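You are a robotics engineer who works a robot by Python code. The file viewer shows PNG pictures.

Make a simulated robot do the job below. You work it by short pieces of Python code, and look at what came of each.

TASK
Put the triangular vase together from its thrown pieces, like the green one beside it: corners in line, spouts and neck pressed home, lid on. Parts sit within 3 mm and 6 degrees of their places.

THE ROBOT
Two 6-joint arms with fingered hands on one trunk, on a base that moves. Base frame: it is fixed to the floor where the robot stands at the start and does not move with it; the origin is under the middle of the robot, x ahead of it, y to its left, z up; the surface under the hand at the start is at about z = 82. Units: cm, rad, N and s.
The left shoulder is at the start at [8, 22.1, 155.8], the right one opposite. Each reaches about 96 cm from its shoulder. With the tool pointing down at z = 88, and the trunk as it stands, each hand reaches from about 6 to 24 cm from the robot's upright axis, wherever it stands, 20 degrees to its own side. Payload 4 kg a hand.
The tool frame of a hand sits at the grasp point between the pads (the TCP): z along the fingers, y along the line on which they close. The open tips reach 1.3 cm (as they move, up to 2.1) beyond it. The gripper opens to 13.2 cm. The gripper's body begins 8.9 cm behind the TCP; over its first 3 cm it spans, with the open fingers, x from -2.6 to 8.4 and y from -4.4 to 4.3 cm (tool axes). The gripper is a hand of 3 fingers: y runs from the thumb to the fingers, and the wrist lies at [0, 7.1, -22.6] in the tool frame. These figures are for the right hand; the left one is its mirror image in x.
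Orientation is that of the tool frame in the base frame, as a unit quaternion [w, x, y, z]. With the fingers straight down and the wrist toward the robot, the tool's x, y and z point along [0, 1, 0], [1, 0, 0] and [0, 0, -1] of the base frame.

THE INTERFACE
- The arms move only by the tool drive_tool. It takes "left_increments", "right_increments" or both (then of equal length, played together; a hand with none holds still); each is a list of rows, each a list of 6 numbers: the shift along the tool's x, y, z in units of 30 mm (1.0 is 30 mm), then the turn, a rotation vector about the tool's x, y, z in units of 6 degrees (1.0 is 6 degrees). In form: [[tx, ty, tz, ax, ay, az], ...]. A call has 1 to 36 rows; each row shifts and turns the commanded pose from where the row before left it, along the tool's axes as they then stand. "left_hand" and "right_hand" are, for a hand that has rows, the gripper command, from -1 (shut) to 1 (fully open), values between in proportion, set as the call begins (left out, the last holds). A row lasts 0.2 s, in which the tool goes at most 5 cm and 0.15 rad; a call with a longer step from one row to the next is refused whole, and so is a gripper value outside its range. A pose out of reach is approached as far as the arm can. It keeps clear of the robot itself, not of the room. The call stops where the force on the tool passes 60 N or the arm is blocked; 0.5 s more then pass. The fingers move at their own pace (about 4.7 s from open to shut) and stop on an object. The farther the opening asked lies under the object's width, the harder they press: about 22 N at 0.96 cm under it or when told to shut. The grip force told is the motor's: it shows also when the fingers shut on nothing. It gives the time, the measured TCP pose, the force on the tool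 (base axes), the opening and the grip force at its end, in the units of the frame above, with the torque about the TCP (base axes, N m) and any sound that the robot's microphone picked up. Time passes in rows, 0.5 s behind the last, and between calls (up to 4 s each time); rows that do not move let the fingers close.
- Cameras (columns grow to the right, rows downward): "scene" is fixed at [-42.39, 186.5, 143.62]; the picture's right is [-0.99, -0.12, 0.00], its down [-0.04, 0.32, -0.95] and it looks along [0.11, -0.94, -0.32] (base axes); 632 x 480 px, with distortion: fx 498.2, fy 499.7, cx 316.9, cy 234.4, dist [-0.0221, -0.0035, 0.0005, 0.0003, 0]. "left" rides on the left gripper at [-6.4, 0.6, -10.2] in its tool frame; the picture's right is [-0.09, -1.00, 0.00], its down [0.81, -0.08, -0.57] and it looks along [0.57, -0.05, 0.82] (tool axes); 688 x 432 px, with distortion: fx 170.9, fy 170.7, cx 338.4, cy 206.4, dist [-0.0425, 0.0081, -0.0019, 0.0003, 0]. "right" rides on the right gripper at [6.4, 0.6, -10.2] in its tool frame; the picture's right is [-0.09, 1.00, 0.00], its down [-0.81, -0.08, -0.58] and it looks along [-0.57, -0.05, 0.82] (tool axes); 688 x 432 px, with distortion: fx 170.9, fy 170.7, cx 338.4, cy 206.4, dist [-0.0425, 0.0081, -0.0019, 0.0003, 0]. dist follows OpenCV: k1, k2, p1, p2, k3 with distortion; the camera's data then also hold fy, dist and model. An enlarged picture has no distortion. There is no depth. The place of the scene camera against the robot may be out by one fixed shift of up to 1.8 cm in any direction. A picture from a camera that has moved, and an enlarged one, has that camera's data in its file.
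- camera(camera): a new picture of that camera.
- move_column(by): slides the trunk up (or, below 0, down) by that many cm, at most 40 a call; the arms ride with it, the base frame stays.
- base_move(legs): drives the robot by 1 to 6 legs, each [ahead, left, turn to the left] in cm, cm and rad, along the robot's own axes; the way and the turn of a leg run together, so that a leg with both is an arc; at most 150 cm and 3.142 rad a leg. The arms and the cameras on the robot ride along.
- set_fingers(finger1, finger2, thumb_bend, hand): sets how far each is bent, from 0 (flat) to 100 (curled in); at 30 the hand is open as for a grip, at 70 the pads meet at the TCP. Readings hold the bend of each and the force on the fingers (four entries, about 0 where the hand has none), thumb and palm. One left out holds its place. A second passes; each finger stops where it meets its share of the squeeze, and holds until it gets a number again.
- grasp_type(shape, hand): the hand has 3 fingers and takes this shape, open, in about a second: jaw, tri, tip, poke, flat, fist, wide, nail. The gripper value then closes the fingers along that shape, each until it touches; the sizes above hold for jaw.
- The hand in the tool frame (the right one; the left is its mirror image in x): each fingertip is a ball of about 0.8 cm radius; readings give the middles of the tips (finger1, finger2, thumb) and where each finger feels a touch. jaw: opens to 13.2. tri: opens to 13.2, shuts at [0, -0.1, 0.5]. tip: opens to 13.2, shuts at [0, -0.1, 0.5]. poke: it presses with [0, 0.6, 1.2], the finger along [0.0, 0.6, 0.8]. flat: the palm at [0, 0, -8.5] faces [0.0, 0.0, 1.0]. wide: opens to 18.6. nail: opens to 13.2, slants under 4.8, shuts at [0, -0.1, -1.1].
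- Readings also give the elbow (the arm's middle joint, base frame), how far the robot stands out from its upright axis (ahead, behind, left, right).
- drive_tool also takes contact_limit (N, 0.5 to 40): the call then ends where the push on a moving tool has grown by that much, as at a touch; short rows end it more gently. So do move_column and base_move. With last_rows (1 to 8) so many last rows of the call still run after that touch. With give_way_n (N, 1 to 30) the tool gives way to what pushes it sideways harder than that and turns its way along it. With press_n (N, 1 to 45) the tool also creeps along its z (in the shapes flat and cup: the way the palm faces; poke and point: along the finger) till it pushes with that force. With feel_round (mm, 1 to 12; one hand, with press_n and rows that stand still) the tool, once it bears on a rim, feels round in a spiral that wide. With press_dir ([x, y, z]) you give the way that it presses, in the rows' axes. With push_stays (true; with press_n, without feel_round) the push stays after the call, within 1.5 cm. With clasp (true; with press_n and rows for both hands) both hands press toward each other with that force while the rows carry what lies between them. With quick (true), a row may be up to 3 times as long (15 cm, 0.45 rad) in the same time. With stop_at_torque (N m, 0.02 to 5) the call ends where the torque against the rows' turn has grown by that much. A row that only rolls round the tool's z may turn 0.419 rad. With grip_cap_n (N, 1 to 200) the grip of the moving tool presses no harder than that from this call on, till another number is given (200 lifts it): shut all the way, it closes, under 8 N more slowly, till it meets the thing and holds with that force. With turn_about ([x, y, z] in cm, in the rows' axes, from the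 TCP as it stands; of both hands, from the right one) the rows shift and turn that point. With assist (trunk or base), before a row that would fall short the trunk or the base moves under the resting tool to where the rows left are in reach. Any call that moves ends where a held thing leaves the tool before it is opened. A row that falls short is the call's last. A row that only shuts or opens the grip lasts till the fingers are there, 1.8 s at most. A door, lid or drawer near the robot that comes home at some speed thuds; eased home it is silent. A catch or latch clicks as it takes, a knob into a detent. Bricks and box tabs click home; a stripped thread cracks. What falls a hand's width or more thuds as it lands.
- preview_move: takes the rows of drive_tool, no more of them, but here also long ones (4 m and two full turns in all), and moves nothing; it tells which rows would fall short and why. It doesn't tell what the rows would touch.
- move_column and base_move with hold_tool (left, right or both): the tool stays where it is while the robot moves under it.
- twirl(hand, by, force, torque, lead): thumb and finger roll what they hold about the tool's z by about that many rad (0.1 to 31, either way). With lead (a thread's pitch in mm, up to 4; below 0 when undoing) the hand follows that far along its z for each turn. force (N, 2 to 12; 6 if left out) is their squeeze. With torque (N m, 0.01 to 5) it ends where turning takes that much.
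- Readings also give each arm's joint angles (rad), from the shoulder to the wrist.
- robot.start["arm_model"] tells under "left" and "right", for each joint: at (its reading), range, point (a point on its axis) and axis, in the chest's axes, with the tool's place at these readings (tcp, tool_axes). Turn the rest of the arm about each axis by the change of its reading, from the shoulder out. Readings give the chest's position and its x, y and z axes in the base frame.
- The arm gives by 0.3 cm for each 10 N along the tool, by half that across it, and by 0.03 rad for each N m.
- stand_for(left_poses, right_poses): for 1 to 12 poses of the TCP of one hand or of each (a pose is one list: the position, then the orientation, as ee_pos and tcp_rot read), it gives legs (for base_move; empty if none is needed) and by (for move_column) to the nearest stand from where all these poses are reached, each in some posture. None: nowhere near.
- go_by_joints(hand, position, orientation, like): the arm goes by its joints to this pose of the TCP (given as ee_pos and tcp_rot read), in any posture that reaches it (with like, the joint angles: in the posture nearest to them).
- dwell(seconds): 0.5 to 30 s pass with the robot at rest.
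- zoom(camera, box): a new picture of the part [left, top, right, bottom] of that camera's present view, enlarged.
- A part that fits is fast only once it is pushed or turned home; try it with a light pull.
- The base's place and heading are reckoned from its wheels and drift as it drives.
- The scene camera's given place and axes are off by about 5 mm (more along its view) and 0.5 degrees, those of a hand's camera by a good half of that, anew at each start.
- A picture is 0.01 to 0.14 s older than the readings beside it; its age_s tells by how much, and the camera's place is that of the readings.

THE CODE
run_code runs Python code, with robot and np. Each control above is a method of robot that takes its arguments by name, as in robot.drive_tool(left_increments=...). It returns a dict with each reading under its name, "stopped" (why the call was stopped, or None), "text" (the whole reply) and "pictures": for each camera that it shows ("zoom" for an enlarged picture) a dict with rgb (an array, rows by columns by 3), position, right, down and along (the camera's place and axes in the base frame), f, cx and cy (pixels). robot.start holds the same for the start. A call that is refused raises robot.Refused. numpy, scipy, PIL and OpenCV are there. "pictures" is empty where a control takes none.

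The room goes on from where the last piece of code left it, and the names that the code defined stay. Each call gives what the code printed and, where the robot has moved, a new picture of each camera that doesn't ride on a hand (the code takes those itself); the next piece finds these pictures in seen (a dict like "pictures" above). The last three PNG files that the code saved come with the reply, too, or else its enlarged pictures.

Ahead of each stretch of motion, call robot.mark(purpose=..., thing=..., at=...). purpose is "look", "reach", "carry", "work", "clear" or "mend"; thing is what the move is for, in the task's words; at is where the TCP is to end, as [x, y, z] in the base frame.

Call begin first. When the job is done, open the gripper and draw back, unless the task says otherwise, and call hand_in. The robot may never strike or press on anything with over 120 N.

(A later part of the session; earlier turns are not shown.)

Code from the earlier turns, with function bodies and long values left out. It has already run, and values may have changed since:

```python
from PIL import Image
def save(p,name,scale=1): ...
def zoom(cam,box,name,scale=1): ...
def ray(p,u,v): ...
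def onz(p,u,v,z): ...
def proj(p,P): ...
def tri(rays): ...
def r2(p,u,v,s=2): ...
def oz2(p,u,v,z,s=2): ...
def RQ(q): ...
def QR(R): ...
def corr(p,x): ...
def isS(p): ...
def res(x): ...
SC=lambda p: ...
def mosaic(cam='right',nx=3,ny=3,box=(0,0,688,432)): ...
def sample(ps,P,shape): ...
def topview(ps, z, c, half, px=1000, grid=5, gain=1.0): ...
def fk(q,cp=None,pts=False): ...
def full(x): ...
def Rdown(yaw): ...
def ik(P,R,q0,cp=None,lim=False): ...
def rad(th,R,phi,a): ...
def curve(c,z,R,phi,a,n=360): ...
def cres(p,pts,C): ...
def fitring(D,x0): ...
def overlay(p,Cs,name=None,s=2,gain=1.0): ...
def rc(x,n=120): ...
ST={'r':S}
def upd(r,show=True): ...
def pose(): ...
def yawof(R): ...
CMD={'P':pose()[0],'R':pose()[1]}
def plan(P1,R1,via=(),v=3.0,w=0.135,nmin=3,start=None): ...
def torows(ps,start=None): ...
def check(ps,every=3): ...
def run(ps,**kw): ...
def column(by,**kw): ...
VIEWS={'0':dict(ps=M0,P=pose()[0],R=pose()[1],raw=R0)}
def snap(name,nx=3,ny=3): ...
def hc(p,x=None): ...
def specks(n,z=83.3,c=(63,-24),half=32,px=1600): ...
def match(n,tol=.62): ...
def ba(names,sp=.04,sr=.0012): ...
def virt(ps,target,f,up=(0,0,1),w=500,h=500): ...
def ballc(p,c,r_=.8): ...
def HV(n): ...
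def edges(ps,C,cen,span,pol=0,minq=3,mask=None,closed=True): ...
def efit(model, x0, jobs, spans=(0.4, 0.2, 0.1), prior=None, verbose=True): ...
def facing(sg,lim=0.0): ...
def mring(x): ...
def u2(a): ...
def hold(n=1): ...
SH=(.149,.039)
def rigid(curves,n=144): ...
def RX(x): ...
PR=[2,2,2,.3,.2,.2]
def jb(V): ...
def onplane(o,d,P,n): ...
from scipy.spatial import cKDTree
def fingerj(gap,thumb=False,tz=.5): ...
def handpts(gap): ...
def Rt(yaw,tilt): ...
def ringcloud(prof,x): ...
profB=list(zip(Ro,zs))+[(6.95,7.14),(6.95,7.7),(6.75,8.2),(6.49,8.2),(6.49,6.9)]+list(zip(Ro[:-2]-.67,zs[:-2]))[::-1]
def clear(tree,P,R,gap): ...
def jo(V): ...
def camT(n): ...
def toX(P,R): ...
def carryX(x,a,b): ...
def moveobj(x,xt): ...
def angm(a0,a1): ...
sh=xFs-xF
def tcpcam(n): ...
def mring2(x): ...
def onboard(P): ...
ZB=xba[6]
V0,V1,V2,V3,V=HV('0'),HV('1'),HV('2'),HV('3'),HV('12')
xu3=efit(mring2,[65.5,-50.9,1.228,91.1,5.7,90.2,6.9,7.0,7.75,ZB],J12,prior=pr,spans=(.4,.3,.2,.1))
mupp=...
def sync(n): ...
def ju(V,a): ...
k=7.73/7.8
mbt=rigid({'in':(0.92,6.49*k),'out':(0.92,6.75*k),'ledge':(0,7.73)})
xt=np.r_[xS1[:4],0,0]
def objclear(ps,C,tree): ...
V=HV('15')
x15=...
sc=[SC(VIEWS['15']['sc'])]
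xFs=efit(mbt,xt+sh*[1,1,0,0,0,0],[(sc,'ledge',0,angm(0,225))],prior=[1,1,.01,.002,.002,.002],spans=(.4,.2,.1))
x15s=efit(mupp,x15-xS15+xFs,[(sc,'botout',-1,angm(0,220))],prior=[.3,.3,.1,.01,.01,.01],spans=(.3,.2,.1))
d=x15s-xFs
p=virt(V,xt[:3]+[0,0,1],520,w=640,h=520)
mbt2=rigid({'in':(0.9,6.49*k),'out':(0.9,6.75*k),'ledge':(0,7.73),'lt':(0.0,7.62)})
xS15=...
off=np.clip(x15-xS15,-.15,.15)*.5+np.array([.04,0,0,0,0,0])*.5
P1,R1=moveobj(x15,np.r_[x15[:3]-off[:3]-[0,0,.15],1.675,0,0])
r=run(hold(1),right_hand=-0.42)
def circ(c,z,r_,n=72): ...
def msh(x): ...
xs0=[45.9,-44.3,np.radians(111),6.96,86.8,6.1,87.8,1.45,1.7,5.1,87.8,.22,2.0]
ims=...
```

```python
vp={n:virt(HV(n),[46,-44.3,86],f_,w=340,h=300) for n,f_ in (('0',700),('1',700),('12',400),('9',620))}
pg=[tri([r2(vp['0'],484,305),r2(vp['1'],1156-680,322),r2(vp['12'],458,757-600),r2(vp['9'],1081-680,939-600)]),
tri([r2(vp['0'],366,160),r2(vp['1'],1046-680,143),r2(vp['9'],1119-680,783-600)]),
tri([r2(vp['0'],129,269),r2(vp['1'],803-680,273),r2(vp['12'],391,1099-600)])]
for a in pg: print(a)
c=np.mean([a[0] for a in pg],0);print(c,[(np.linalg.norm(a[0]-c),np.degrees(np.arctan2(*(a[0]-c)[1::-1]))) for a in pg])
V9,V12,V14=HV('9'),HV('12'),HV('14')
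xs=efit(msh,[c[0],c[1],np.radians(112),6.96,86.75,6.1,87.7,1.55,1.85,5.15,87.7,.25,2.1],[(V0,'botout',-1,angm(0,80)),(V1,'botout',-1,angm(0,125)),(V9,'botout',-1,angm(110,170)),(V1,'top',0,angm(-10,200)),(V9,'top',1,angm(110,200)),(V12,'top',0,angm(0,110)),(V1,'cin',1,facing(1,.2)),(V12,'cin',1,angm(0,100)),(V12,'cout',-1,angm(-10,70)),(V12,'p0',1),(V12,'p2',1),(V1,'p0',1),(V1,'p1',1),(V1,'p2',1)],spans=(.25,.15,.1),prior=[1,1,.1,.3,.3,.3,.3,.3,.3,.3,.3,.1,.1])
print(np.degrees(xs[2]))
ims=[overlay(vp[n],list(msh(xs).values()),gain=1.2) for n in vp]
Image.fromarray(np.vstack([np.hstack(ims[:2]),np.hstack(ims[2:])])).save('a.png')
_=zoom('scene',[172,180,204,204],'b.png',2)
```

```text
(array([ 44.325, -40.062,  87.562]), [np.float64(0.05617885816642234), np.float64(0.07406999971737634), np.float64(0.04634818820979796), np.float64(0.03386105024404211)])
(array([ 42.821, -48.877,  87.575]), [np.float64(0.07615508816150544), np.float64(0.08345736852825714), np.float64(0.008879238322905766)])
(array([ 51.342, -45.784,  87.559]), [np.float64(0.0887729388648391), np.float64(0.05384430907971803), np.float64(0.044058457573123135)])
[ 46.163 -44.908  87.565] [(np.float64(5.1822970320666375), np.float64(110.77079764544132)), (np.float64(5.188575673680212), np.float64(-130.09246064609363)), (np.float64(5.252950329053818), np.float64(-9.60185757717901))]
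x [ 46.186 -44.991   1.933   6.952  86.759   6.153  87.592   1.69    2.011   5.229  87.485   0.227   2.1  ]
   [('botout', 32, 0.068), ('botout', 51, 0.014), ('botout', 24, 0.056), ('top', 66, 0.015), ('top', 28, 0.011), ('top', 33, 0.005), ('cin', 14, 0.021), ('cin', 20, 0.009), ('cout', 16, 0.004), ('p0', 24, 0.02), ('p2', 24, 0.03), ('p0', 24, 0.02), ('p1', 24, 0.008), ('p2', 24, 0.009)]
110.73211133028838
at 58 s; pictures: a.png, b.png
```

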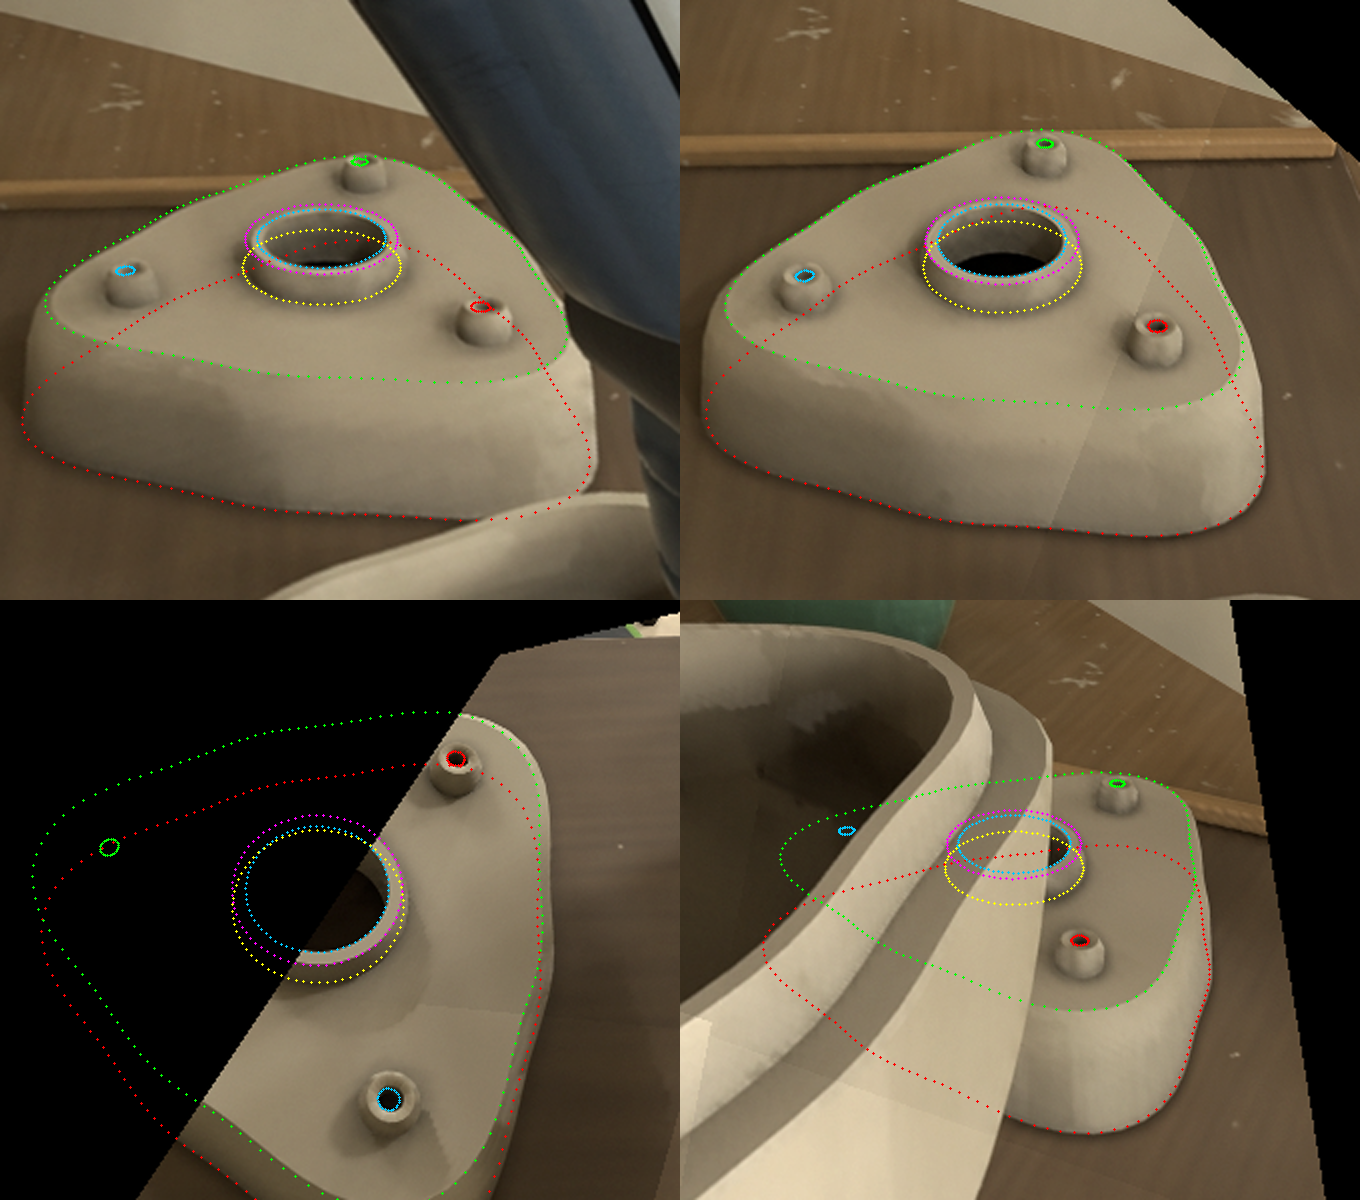

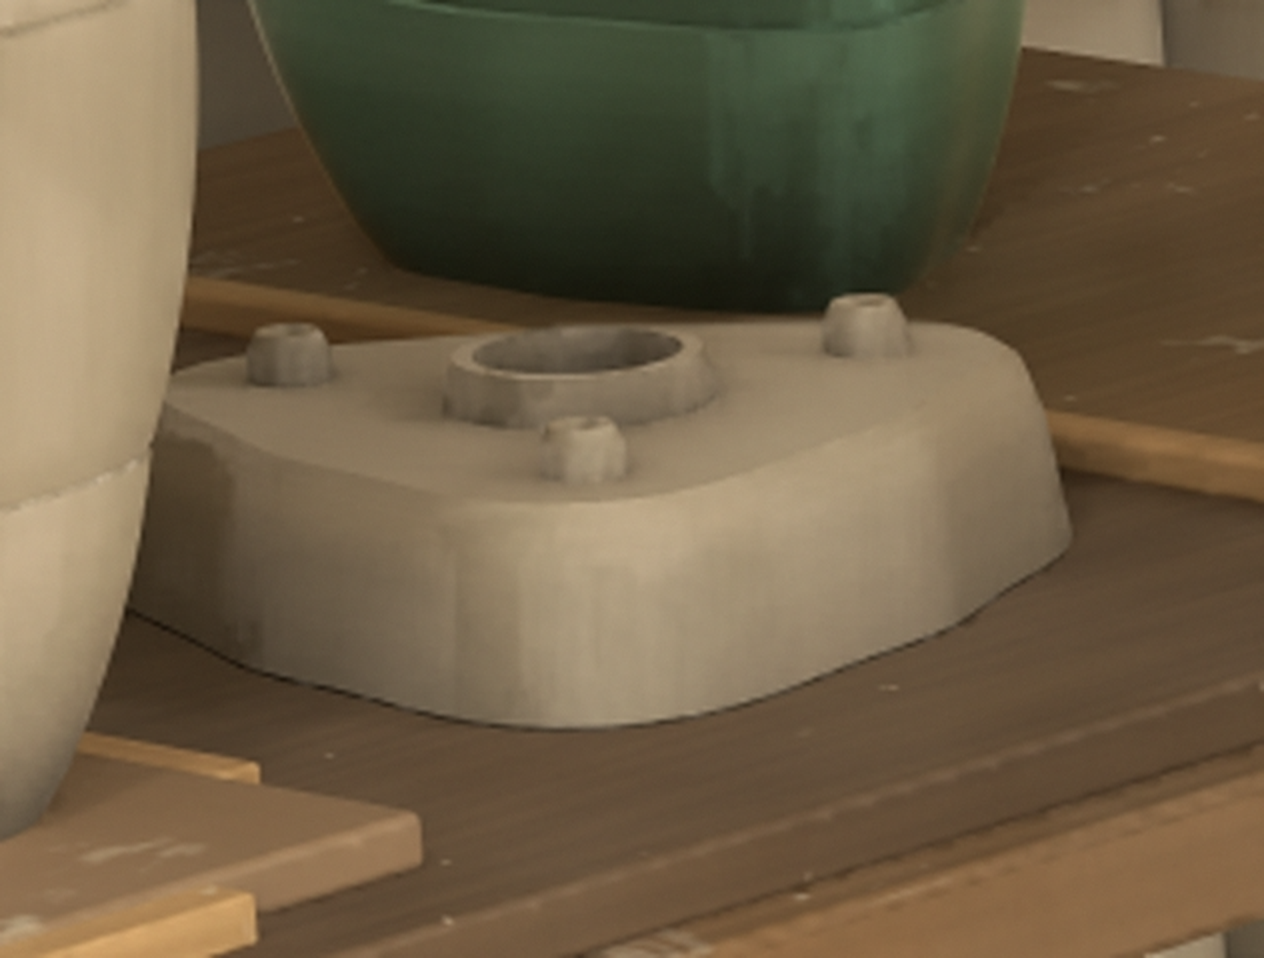

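```python
V=HV('16');mut=rigid({'in':(0.85,xu3[4]),'out':(0.85,xu3[4]+.26),'ledge':(0,xu3[6])})
xS2=efit(mut,[53.45,-24.9,103.55,1.675,0,0],[(V,'in',1,facing(1,.0)),(V,'out',0,facing(-1,.6)),(V,'ledge',1,angm(170,225))],prior=[1,1,1,.1,.003,.003],spans=(.3,.15,.1))
xH=np.array([46.18,-44.95,ZB,xs[2],0,0]);aH=np.degrees(xs[2])
def lathe(prof,c,n=80):
    prof=np.array(prof);s=np.r_[0,np.cumsum(np.linalg.norm(np.diff(prof,axis=0),axis=1))]
    return np.vstack([circ(c[:2],c[2]+np.interp(a,s,prof[:,1]),np.interp(a,s,prof[:,0]),n) for a in np.arange(0,s[-1]+.05,.1)])
def shcloud(x):
    C=[ringcloud([(6.95,0),(6.38,3.1),(6.15,3.43),(2.3,3.43)],x),lathe([(2.2,3.43),(2.2,3.9),(2,4.27),(1.69,4.27),(1.69,2.85),(3,2.85)],x)]
    for i in range(3): C.append(lathe([(.68,3.43),(.68,3.9),(.45,4.23)],x[:3]+5.22*u2(np.degrees(x[3])+120*i),20))
    return np.vstack(C)
zs=np.linspace(0,6.65,10);Ro=7.73-.77*(zs/6.65)**2
profU=list(zip(Ro,zs))+[(6.2,6.65),(6.2,7.1),(6,7.55),(5.75,7.55),(5.75,6.4)]+list(zip(Ro[:-2]-.7,zs[:-2]))[::-1]
CV=np.vstack([ringcloud(profB,np.r_[53.5,-24.9,89.7,1.675,0,0]),ringcloud(profU,np.r_[53.5,-24.9,96.9,1.675,0,0])]);tV=cKDTree(CV);tH=cKDTree(shcloud(xH))
RG=Rt(aH,-4);G=np.r_[xH[:2],ZB+2.8]+4.62*u2(aH)
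for g in (5.4,5.6,6.4,6.8,7.2): print(g,clear(tH,G,RG,g).min(1),[round(clear(tH,G+np.array([0,0,h])-u2(aH)*h*.12,RG,g).min(),2) for h in (.5,1,1.5,2,2.5,3)])
A=G+[0,0,6]-u2(aH)*.72;P0=CMD['P']
ps=plan(A,RG,via=[P0+[0,0,9],P0+[0,-2,10],np.r_[A[:2],113],np.r_[A[:2],104]],v=3.5);check(ps,4)
print([round(float(clear(tV,P,R,6.6).min()),1) for P,R in ps]);
print([round(float(tV.query(P+R@[0,7.1,-22.6])[0]),1) for P,R in ps+[(G,RG)]],tV.query(G+np.array([[0,2.7,-17.3],[0,0,-12],[6.4,.6,-11]])@RG.T)[0])
```

```text
x [ 53.446 -24.829 103.537   1.67   -0.001  -0.001]
   [('in', 48, 0.004), ('out', 44, 0.016), ('ledge', 22, 0.009)]
5.4 [-0.103 -0.103 -0.033] [np.float64(-0.19), np.float64(-0.18), np.float64(-0.12), np.float64(-0.06), np.float64(0.08), np.float64(0.41)]
5.6 [-0.009 -0.009  0.058] [np.float64(-0.1), np.float64(-0.08), np.float64(-0.02), np.float64(0.04), np.float64(0.17), np.float64(0.48)]
6.4 [0.357 0.357 0.403] [np.float64(0.29), np.float64(0.32), np.float64(0.38), np.float64(0.44), np.float64(0.54), np.float64(0.79)]
6.8 [0.544 0.544 0.287] [np.float64(0.43), np.float64(0.52), np.float64(0.58), np.float64(0.64), np.float64(0.73), np.float64(0.96)]
7.2 [0.735 0.735 0.166] [np.float64(0.29), np.float64(0.42), np.float64(0.54), np.float64(0.66), np.float64(0.78), np.float64(0.91)]
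0 [ 47.8 -22.1 101.9] 155 [-0.15 -0.17  2.12 -0.46 -1.21 -2.56] 0.0 OK
4 [ 47.  -28.3 109.9] 141 [ 0.03 -0.04  2.27 -0.43 -1.54 -2.63] 0.0 OK
8 [ 45.1 -39.7 104. ] 125 [ 0.35 -0.02  2.08 -0.37 -1.45 -2.6 ] 0.0 OK
12 [ 44.8 -41.3  92.7] 111 [ 0.38 -0.01  1.75 -0.46 -1.3  -2.3 ] 0.0 OK
13 [ 44.8 -41.3  92.1] 111 [ 0.38 -0.01  1.73 -0.47 -1.3  -2.28] 0.0 OK
[2.2, 2.1, 2.8, 4.3, 4.6, 4.7, 4.7, 4.8, 5.4, 5.5, 5.2, 4.9, 4.7, 4.6]
[22.0, 23.4, 25.8, 27.8, 28.6, 28.4, 27.5, 26.0, 23.7, 21.0, 18.0, 15.6, 14.1, 13.7, 9.0] [ 9.24  10.399 14.498]
at 58 s; pictures: none, as the robot has not moved
```

```python
robot.mark(purpose='reach',thing='shoulder of the vase',at=G.tolist())
run(ps,right_hand=-1+2*6.65/18.6);snap('17');V=HV('17');print(ST['r']['right_fingertips'])
def rigid2(base):
    def m(x):
        R=RX(x);return {k:C@R.T+x[:3] for k,C in base.items()}
    return m
bs={k:C-[0,0,ZB] for k,C in msh(np.r_[0,0,0,xs[3:10],87.56,xs[11:]]).items()};mshr=rigid2(bs)
x17=efit(mshr,xH,[(V,'botout',-1,facing(1,.1)),(V,'cin',1,facing(1,0)),(V,'p0',1),(V,'p1',1),(V,'p2',1),(V,'top',0,facing(1,0))],prior=[1,1,.3,.1,.003,.003],spans=(.25,.15,.1))
_=overlay(V[-1],list(mshr(x17).values()),'a.png',gain=1.1)
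_=overlay(virt(V,xH[:3]+[0,0,3],520,w=640,h=520),list(mshr(x17).values()),'b.png',gain=1.1)
```

```text
t 61.7 stop None P [ 44.53 -41.2   92.  ] yaw 110.76 z [-0.022  0.065 -0.998] F [1.0, 0.2, 0.4] T [0.01, 0.04, -0.02] gap 6.6 grip 0.1 ff [0.0, 0.0, 0.0, 0.1, 0.0, 0.1] q [0.387, -0.03, 0.0, 1.752, -0.461, -1.29, -2.288] chest 151.22
   > right joints allow a turn about the tool's z of: [1.222, -0.524]
[[1.2, 4.1, 0.49], [-1.17, 4.12, 0.49], [-0.06, -4.28, 0.47]]
x [ 46.276 -44.985  83.264   1.934   0.001  -0.   ]
   [('botout', 0, None), ('cin', 29, 0.047), ('p0', 24, 0.021), ('p1', 24, 0.025), ('p2', 11, 0.018), ('top', 17, 0.003)]
at 62 s; pictures: scene, a.png, b.png
```

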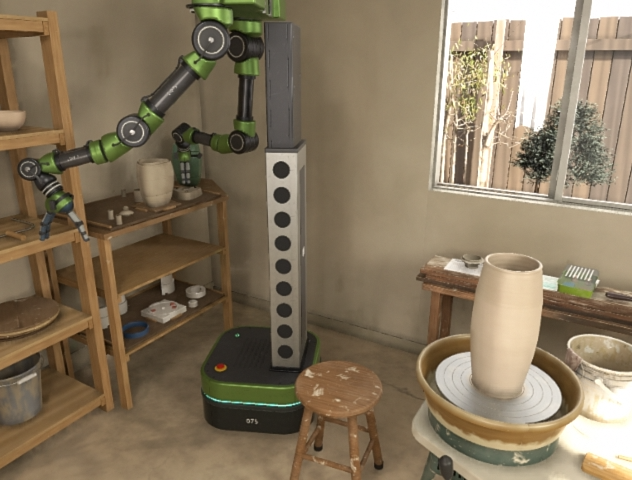

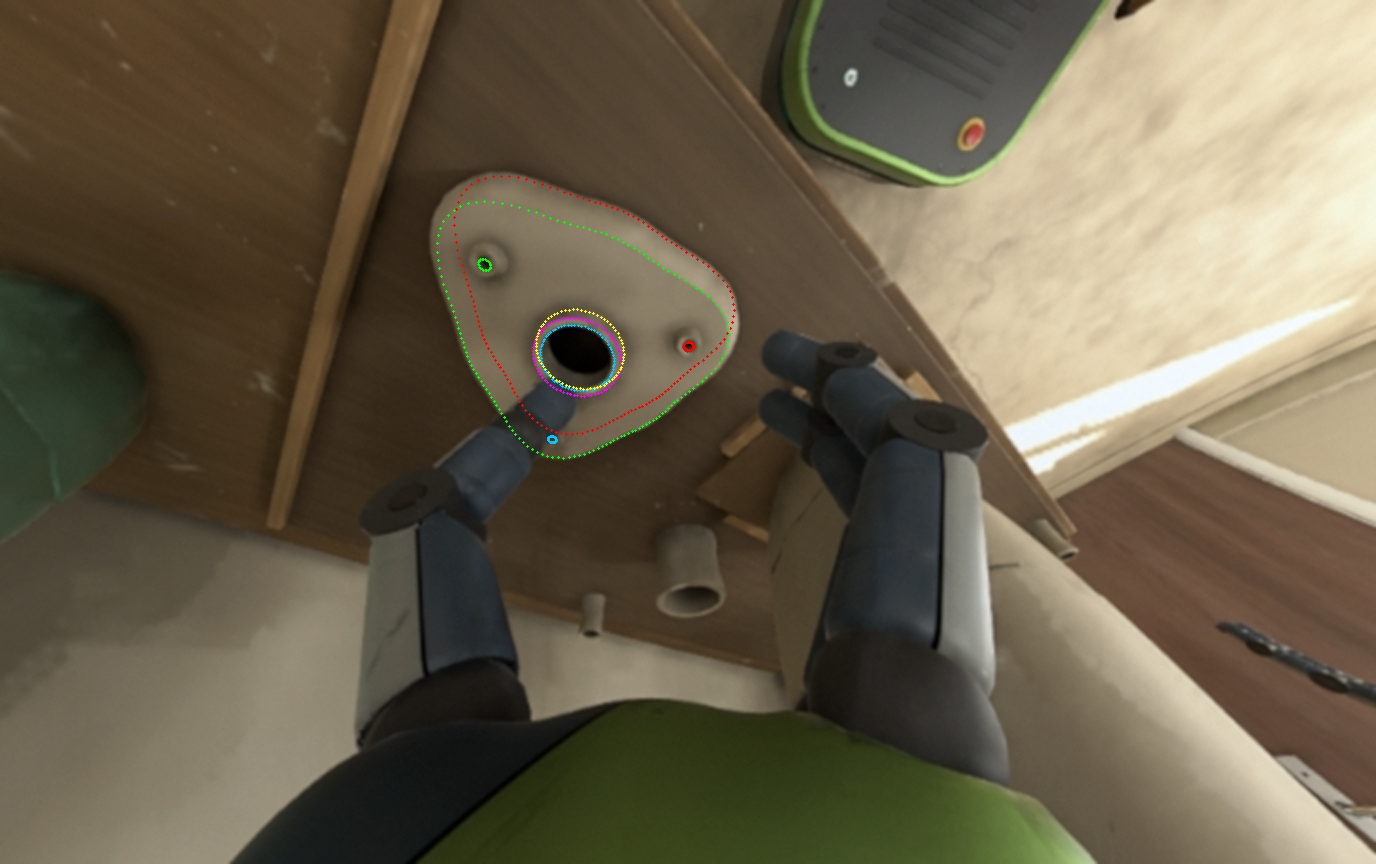

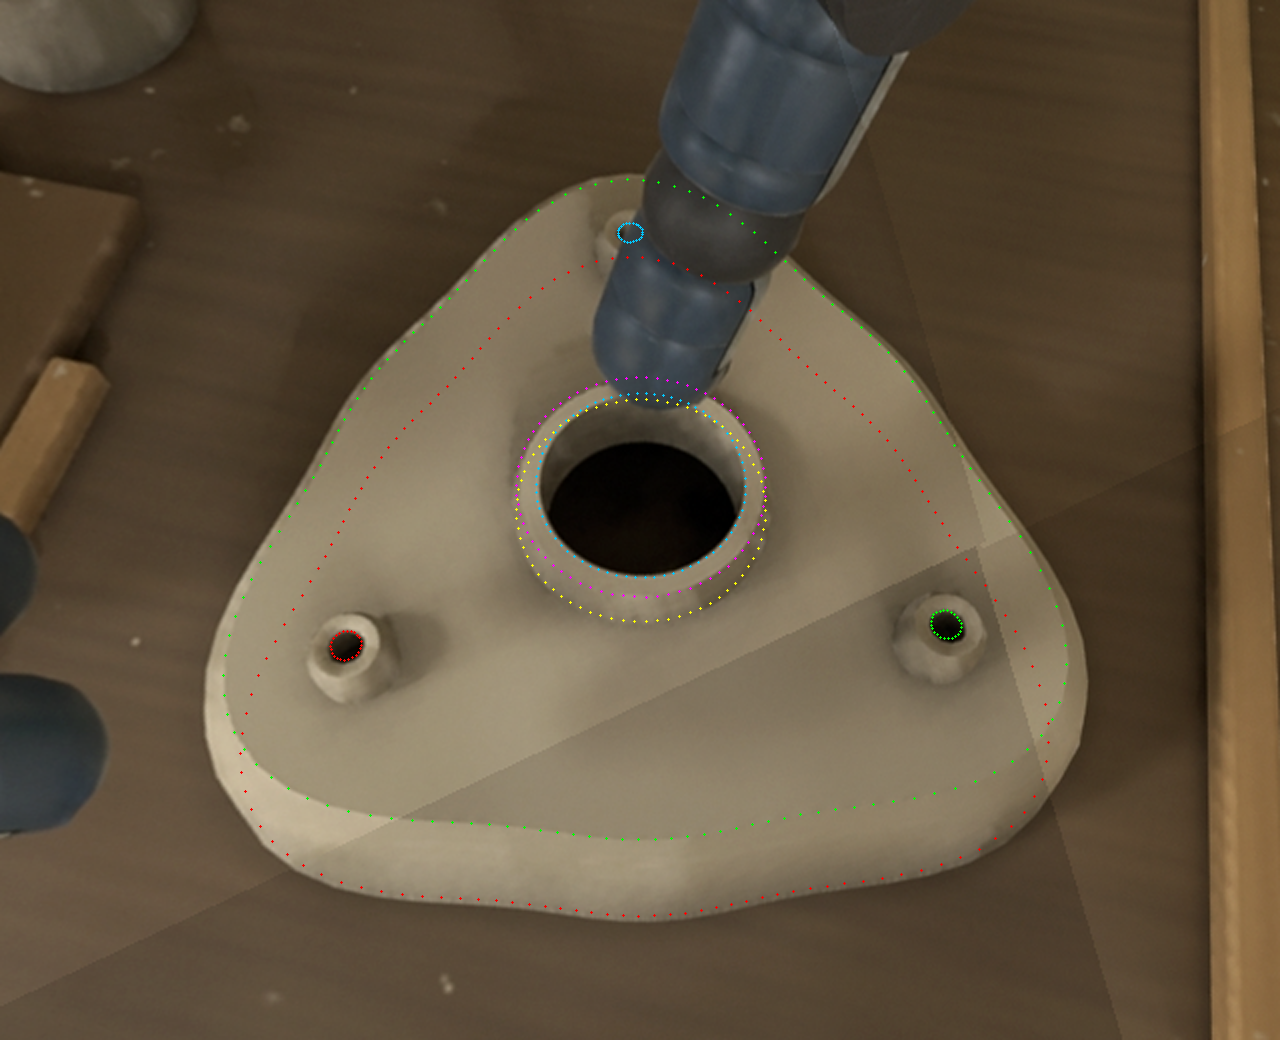

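```python
xs2=efit(msh,np.r_[x17[:2],x17[3],7.0,xs[4:10],87.55,.25,2.2],[(V,'botout',-1,angm(128,215)),(V,'top',1,angm(100,165)),(V,'cin',1,angm(100,240)),(V,'cin',1,angm(-90,-50)),(V,'p0',1),(V,'p1',1),(V1,'botout',-1,angm(0,125)),(V1,'top',0,angm(-10,200)),(V12,'top',0,angm(0,110)),(V1,'cin',1,facing(1,.2)),(V12,'cin',1,angm(0,100)),(V12,'p0',1),(V12,'p2',1),(V1,'p0',1),(V1,'p1',1),(V1,'p2',1)],spans=(.25,.2),prior=[1,1,.1,.3,.3,.3,.3,.3,.3,.3,.3,.1,.1])
sync('17')
G=np.r_[x17[:2],x17[2]+2.8]+4.66*u2(aH)
robot.mark(purpose='reach',thing='shoulder of the vase',at=G.tolist())
r=run(plan(G,RG,via=[G+[0,0,4]-.48*u2(aH)],v=1.3),contact_limit=6)
assert r['stopped'] is None
r=run(hold(1),right_hand=-1+2*4.0/18.6);print(r['right_fingertips']);snap('18')
save(VIEWS['18']['raw'],'a.png',2)
```

```text
x [ 46.215 -44.977   1.931   6.966  86.792   6.137  87.612   1.643   2.011   5.218  87.511   0.243   2.2  ]
   [('botout', 34, 0.026), ('top', 27, 0.037), ('cin', 24, 0.028), ('cin', 9, 0.017), ('p0', 24, 0.013), ('p1', 24, 0.024), ('botout', 50, 0.04), ('top', 67, 0.02), ('top', 37, 0.023), ('cin', 14, 0.011), ('cin', 20, 0.026), ('p0', 24, 0.011), ('p2', 24, 0.023), ('p0', 24, 0.013), ('p1', 24, 0.013), ('p2', 24, 0.007)]
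sync [-0.22   0.023 -0.033]
t 64.7 stop None P [ 44.77 -40.52  86.04] yaw 110.76 z [-0.022  0.065 -0.998] F [-0.2, 1.3, 1.3] T [0.01, 0.01, 0.01] gap 6.6 grip 0.0 ff [0.1, 0.0, 0.0, 0.1, 0.0, 0.0] q [0.37, -0.023, 0.0, 1.569, -0.499, -1.141, -2.185] chest 151.22
   > right joints allow a turn about the tool's z of: [1.571, -0.524]
t 65.9 stop None P [ 44.73 -40.48  85.99] yaw 110.76 z [-0.024  0.073 -0.997] F [-0.2, 0.2, 0.5] T [0.24, 0.11, 0.01] gap 5.01 grip 21.8 ff [11.3, 9.7, 0.1, 0.0, 18.8, 0.0] q [0.372, -0.021, 0.0, 1.567, -0.49, -1.143, -2.19] chest 151.22
   > right_touch: [[1.01, 3.02, 0.64], [-0.86, 2.73, 0.63], [-0.15, -2.89, -0.47]]
   > right joints allow a turn about the tool's z of: [1.571, -0.524]
[[1.19, 3.44, 0.55], [-1.27, 3.33, 0.48], [-0.02, -3.19, 0.3]]
at 66 s; pictures: scene, a.png
```

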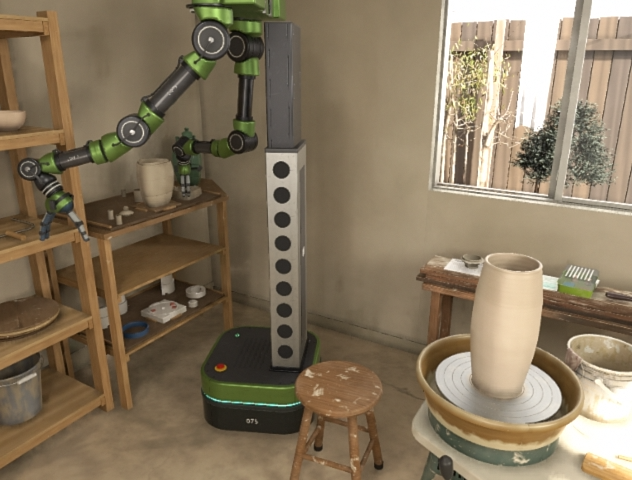

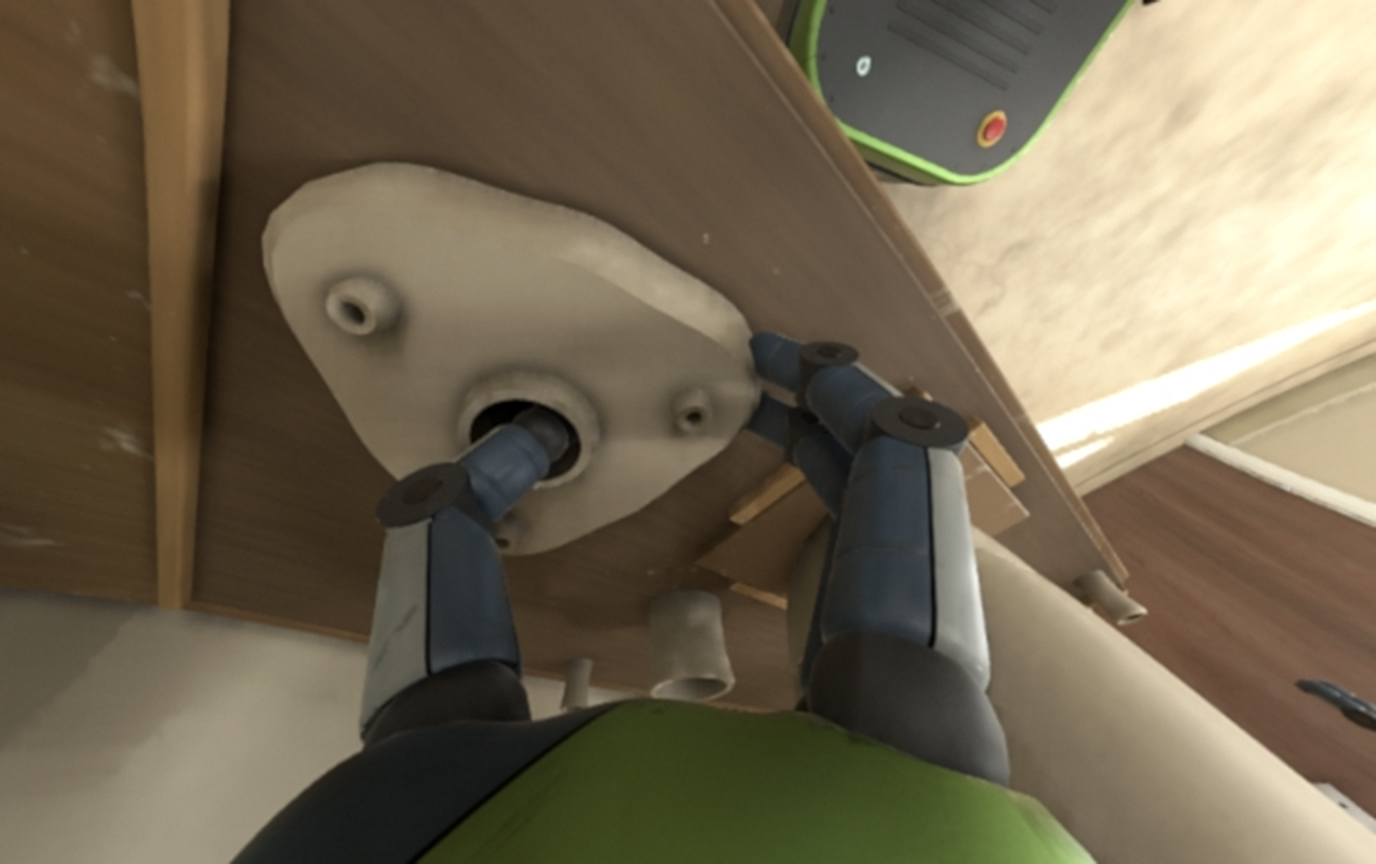

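```python
bs={k:C-[0,0,ZB] for k,C in msh(np.r_[0,0,0,xs2[3:]]).items()};mshr=rigid2(bs)
def js(V,a): return [(V,'botout',-1,angm(a+25,a+85)),(V,'top',1,angm(a+15,a+55)),(V,'top',-1,angm(a-105,a-35)),(V,'top',-1,angm(a+160,a+195)),(V,'cin',1,angm(a-20,a+170)),(V,'p0',1),(V,'p1',1)]
x18=efit(mshr,x17+[0,0,.2,0,-.02,-.01],js(HV('18'),aH),prior=PR,spans=(.5,.35,.2,.1))
robot.mark(purpose='carry',thing='shoulder of the vase',at=(xS2[:3]+[0,0,2.8]+4.66*u2(95.8)).tolist())
r=run(plan(CMD['P']+[0,0,2.2],CMD['R'],v=.8));snap('19')
x19=efit(mshr,carryX(x18,'18','19'),js(HV('19'),aH),prior=PR,spans=(.5,.35,.2,.1));print(x19-carryX(x18,'18','19'))
_=overlay(HV('18')[-1],list(mshr(x18).values()),'a.png',gain=1.1);_=overlay(HV('19')[-1],list(mshr(x19).values()),'b.png',gain=1.1);_=zoom('scene',[162,168,210,204],'c.png',2)
```

```text
x [ 46.322 -44.914  83.642   1.943  -0.032  -0.01 ]
   [('botout', 24, 0.003), ('top', 16, 0.023), ('top', 28, 0.006), ('top', 14, 0.003), ('cin', 29, 0.008), ('p0', 23, 0.017), ('p1', 24, 0.023)]
t 67.6 stop None P [ 44.92 -40.42  88.3 ] yaw 110.87 z [-0.023  0.069 -0.997] F [-0.5, 0.0, -3.4] T [0.12, 0.05, 0.0] gap 4.99 grip 21.9 ff [10.5, 9.5, 0.0, 0.0, 18.9, 0.0] q [0.37, -0.03, 0.0, 1.644, -0.482, -1.203, -2.22] chest 151.4
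   > right_touch: [[0.92, 3.0, 0.57], [-0.92, 2.88, 0.52], [-0.1, -2.93, -0.42]]
   > right joints allow a turn about the tool's z of: [1.396, -0.524]
x [ 46.258 -44.885  85.837   1.943  -0.039  -0.019]
   [('botout', 24, 0.003), ('top', 16, 0.029), ('top', 28, 0.006), ('top', 14, 0.003), ('cin', 38, 0.011), ('p0', 24, 0.02), ('p1', 24, 0.025)]
[ 0.023 -0.026  0.031 -0.    -0.006 -0.01 ]
at 68 s; pictures: scene, a.png, b.png, c.png
```

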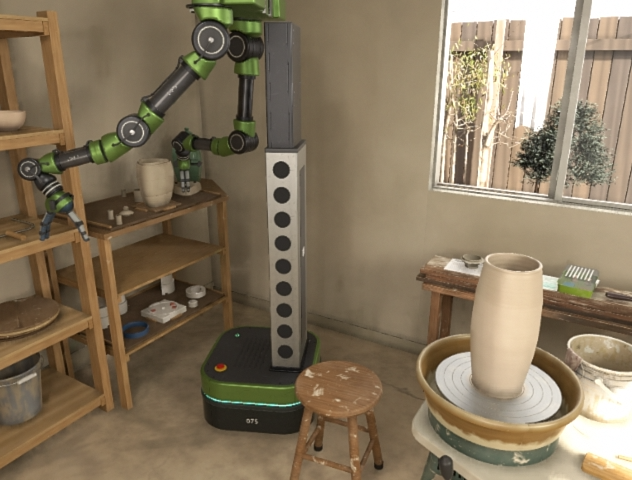

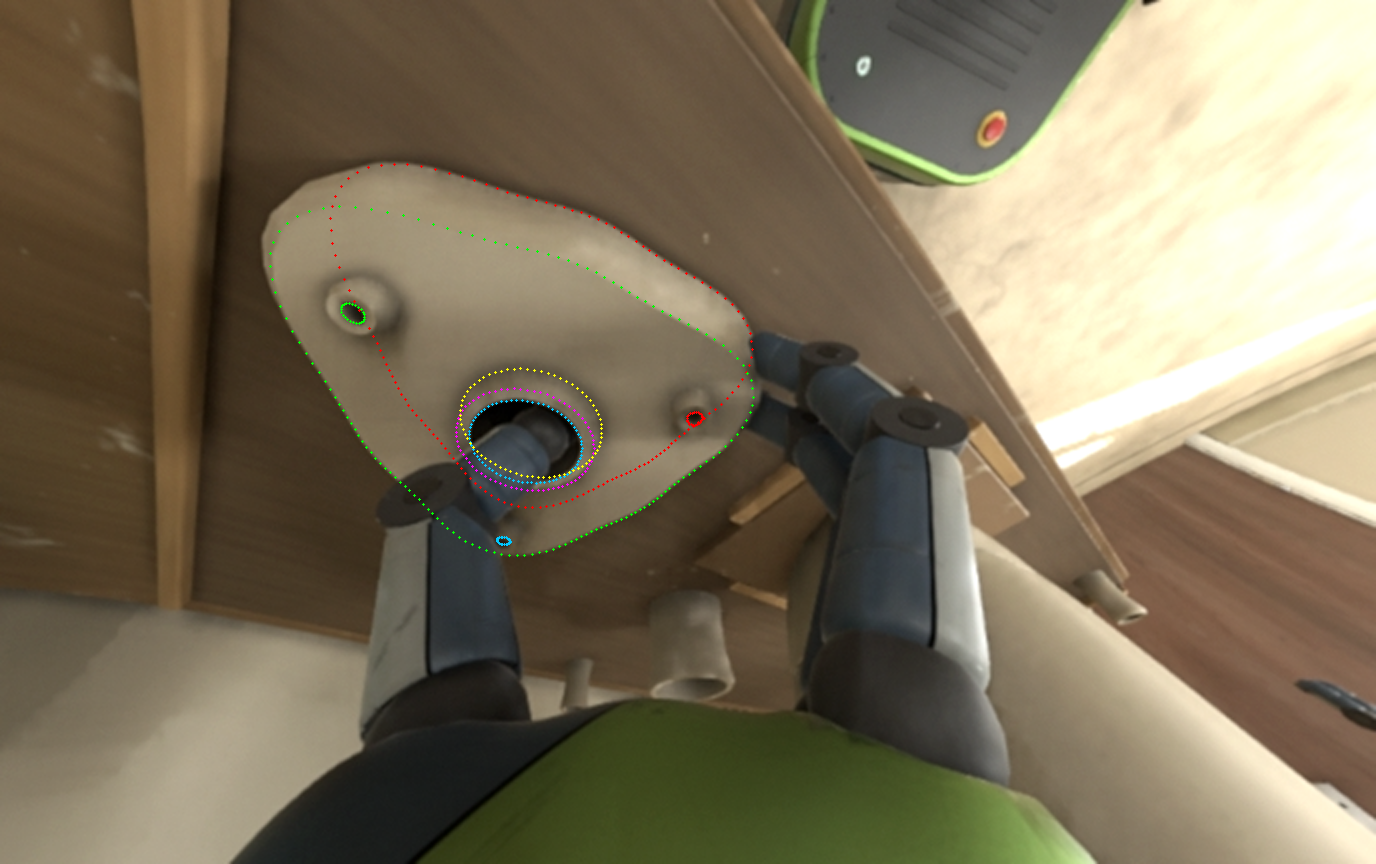

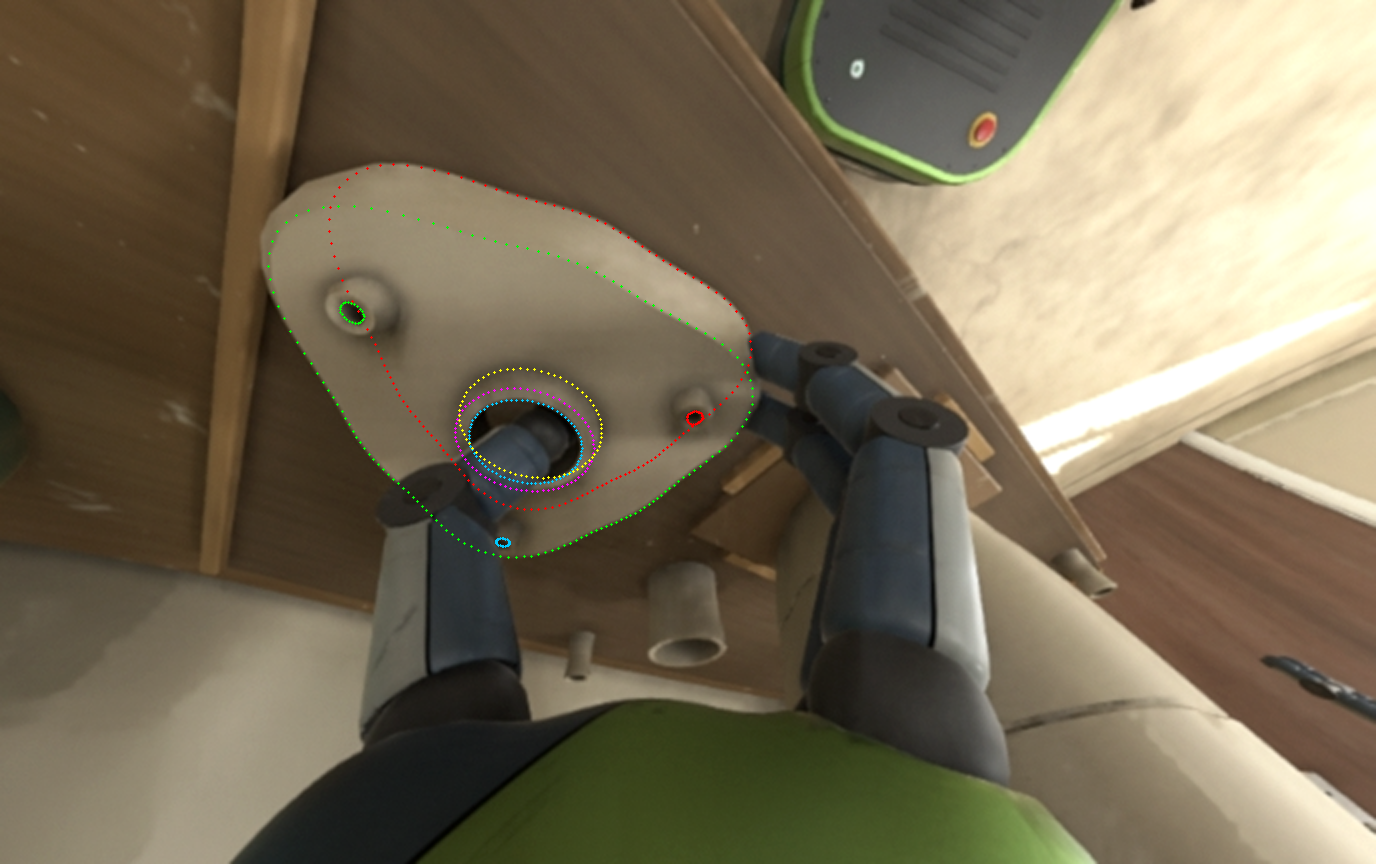

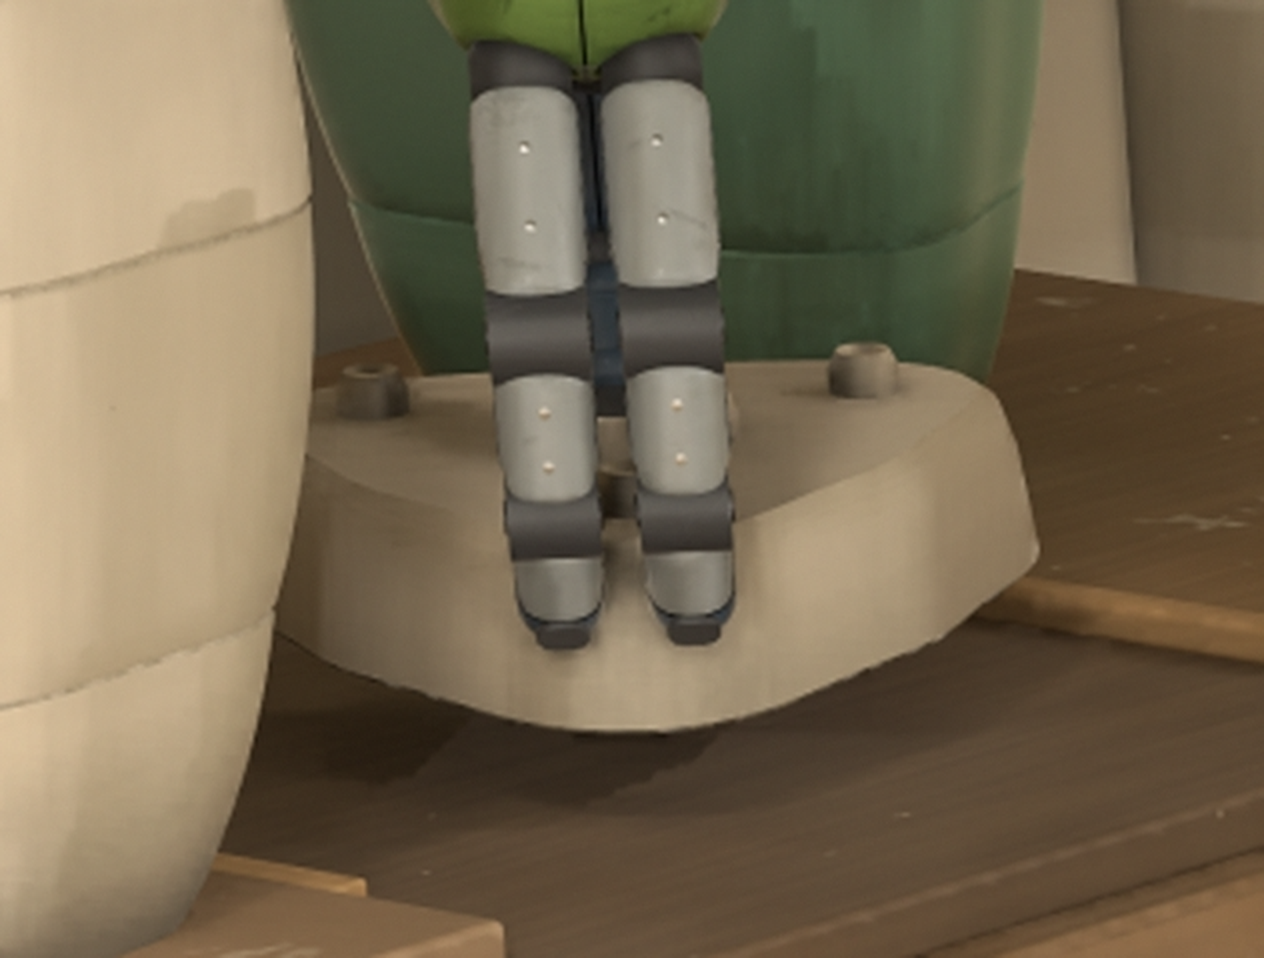

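```python
sync('19')
xt=np.r_[53.46,-24.85,103.55,1.672,0,0]
dz=6.0
P1,R1=moveobj(x19,xt+[0,0,2.2,0,0,0]);P0=CMD['P']+[0,0,dz]
print(ik(P1+[0,0,1],R1,ST['r']['right_joint angles'],np.array(ST['r']['chest position'])+[0,0,dz]))
robot.mark(purpose='carry',thing='shoulder of the vase',at=(P1-[0,0,2.2]).tolist())
c0=CMD['P'].copy();r=column(dz);xn=x19+np.r_[CMD['P']-c0,0,0,0]
assert r['stopped'] is None and r['right_finger_gap']>4.85
P0=CMD['P'];ps=plan(P1,R1,via=[P0+[0,0,15],P0+[0,0,19],np.r_[(P0[:2]+2*P1[:2])/3,P1[2]+1.5]],v=3.0,w=.08)
cl_=objclear(ps,np.vstack([mshr(xn)['botout'],mshr(xn)['top']]),tV);ch=min(clear(tV,P,R,5).min() for P,R in ps);print(cl_.round(1),ch);check(ps,30)
assert cl_.min()>1.1 and ch>1.5
print(robot.preview_move(right_increments=torows(ps))['text'])
run(ps);snap('20');V=HV('20')
x20=efit(mshr,carryX(x19,'19','20'),js(V,95.8),prior=PR,spans=(.3,.2,.1));print(x20-carryX(x19,'19','20'),x20-xt)
_=overlay(V[-1],list(mshr(x20).values())+list(mut(xt).values()),'a.png',gain=1.1);VIEWS['20']['sc']=zoom('scene',[123,142,183,187],'b.png',2)
```

```text
sync [ 0.15   0.129 -0.073]
(array([-0.138,  0.244,  0.   ,  1.749, -0.635, -1.949, -1.779]), np.float64(4.824091641603127e-14))
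t 69.0 stop None P [ 44.9  -40.61  94.12] yaw 110.76 z [-0.023  0.071 -0.997] F [-0.2, -0.9, -3.2] T [0.12, 0.04, -0.03] gap 4.99 grip 22.5 ff [10.5, 9.5, 0.0, 0.0, 18.9, 0.0] q [0.37, -0.028, 0.0, 1.641, -0.482, -1.203, -2.22] chest 157.24
   > right_touch: [[0.93, 2.91, 0.63], [-0.9, 2.9, 0.61], [-0.09, -2.92, -0.41]]
[6.7 6.5 6.2 6.1 6.  5.5 4.6 3.5 3.2 3.  2.6 2.1 1.7 1.5 1.5] 3.0680298960030816
0 [ 44.8 -40.5  94.5] 111 [ 0.36 -0.02  1.64 -0.49 -1.21 -2.21] 0.0 OK
14 [ 53.2 -20.3 108.3] 95 [-0.14  0.24  1.74 -0.63 -1.93 -1.77] 0.0 OK
every row is in reach
right fingertips at the last pose, as now bent (base frame): [[51.7, -17.0, 108.5], [54.1, -16.9, 108.5], [53.5, -23.4, 107.9]]
t 72.5 stop None P [ 53.24 -20.18 108.62] yaw 95.27 z [-0.015  0.109 -0.994] F [0.6, 0.3, -3.5] T [0.13, -0.05, 0.01] gap 4.99 grip 22.0 ff [10.9, 9.4, 0.0, 0.0, 19.1, 0.1] q [-0.14, 0.227, 0.0, 1.761, -0.634, -1.943, -1.775] chest 157.21
   > right_touch: [[0.93, 3.04, 0.5], [-0.96, 2.81, 0.55], [-0.07, -2.9, -0.51]]
   > right joints allow a turn about the tool's z of: [0.0, -1.396]
x [ 53.612 -24.887 106.125   1.674  -0.006   0.004]
   [('botout', 24, 0.003), ('top', 16, 0.022), ('top', 16, 0.018), ('top', 13, 0.003), ('cin', 37, 0.014), ('p0', 22, 0.01), ('p1', 24, 0.02)]
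[ 0.011 -0.023  0.019  0.002  0.001  0.002] [ 0.152 -0.037  2.575  0.002 -0.006  0.004]
at 73 s; pictures: scene, a.png, b.png
```

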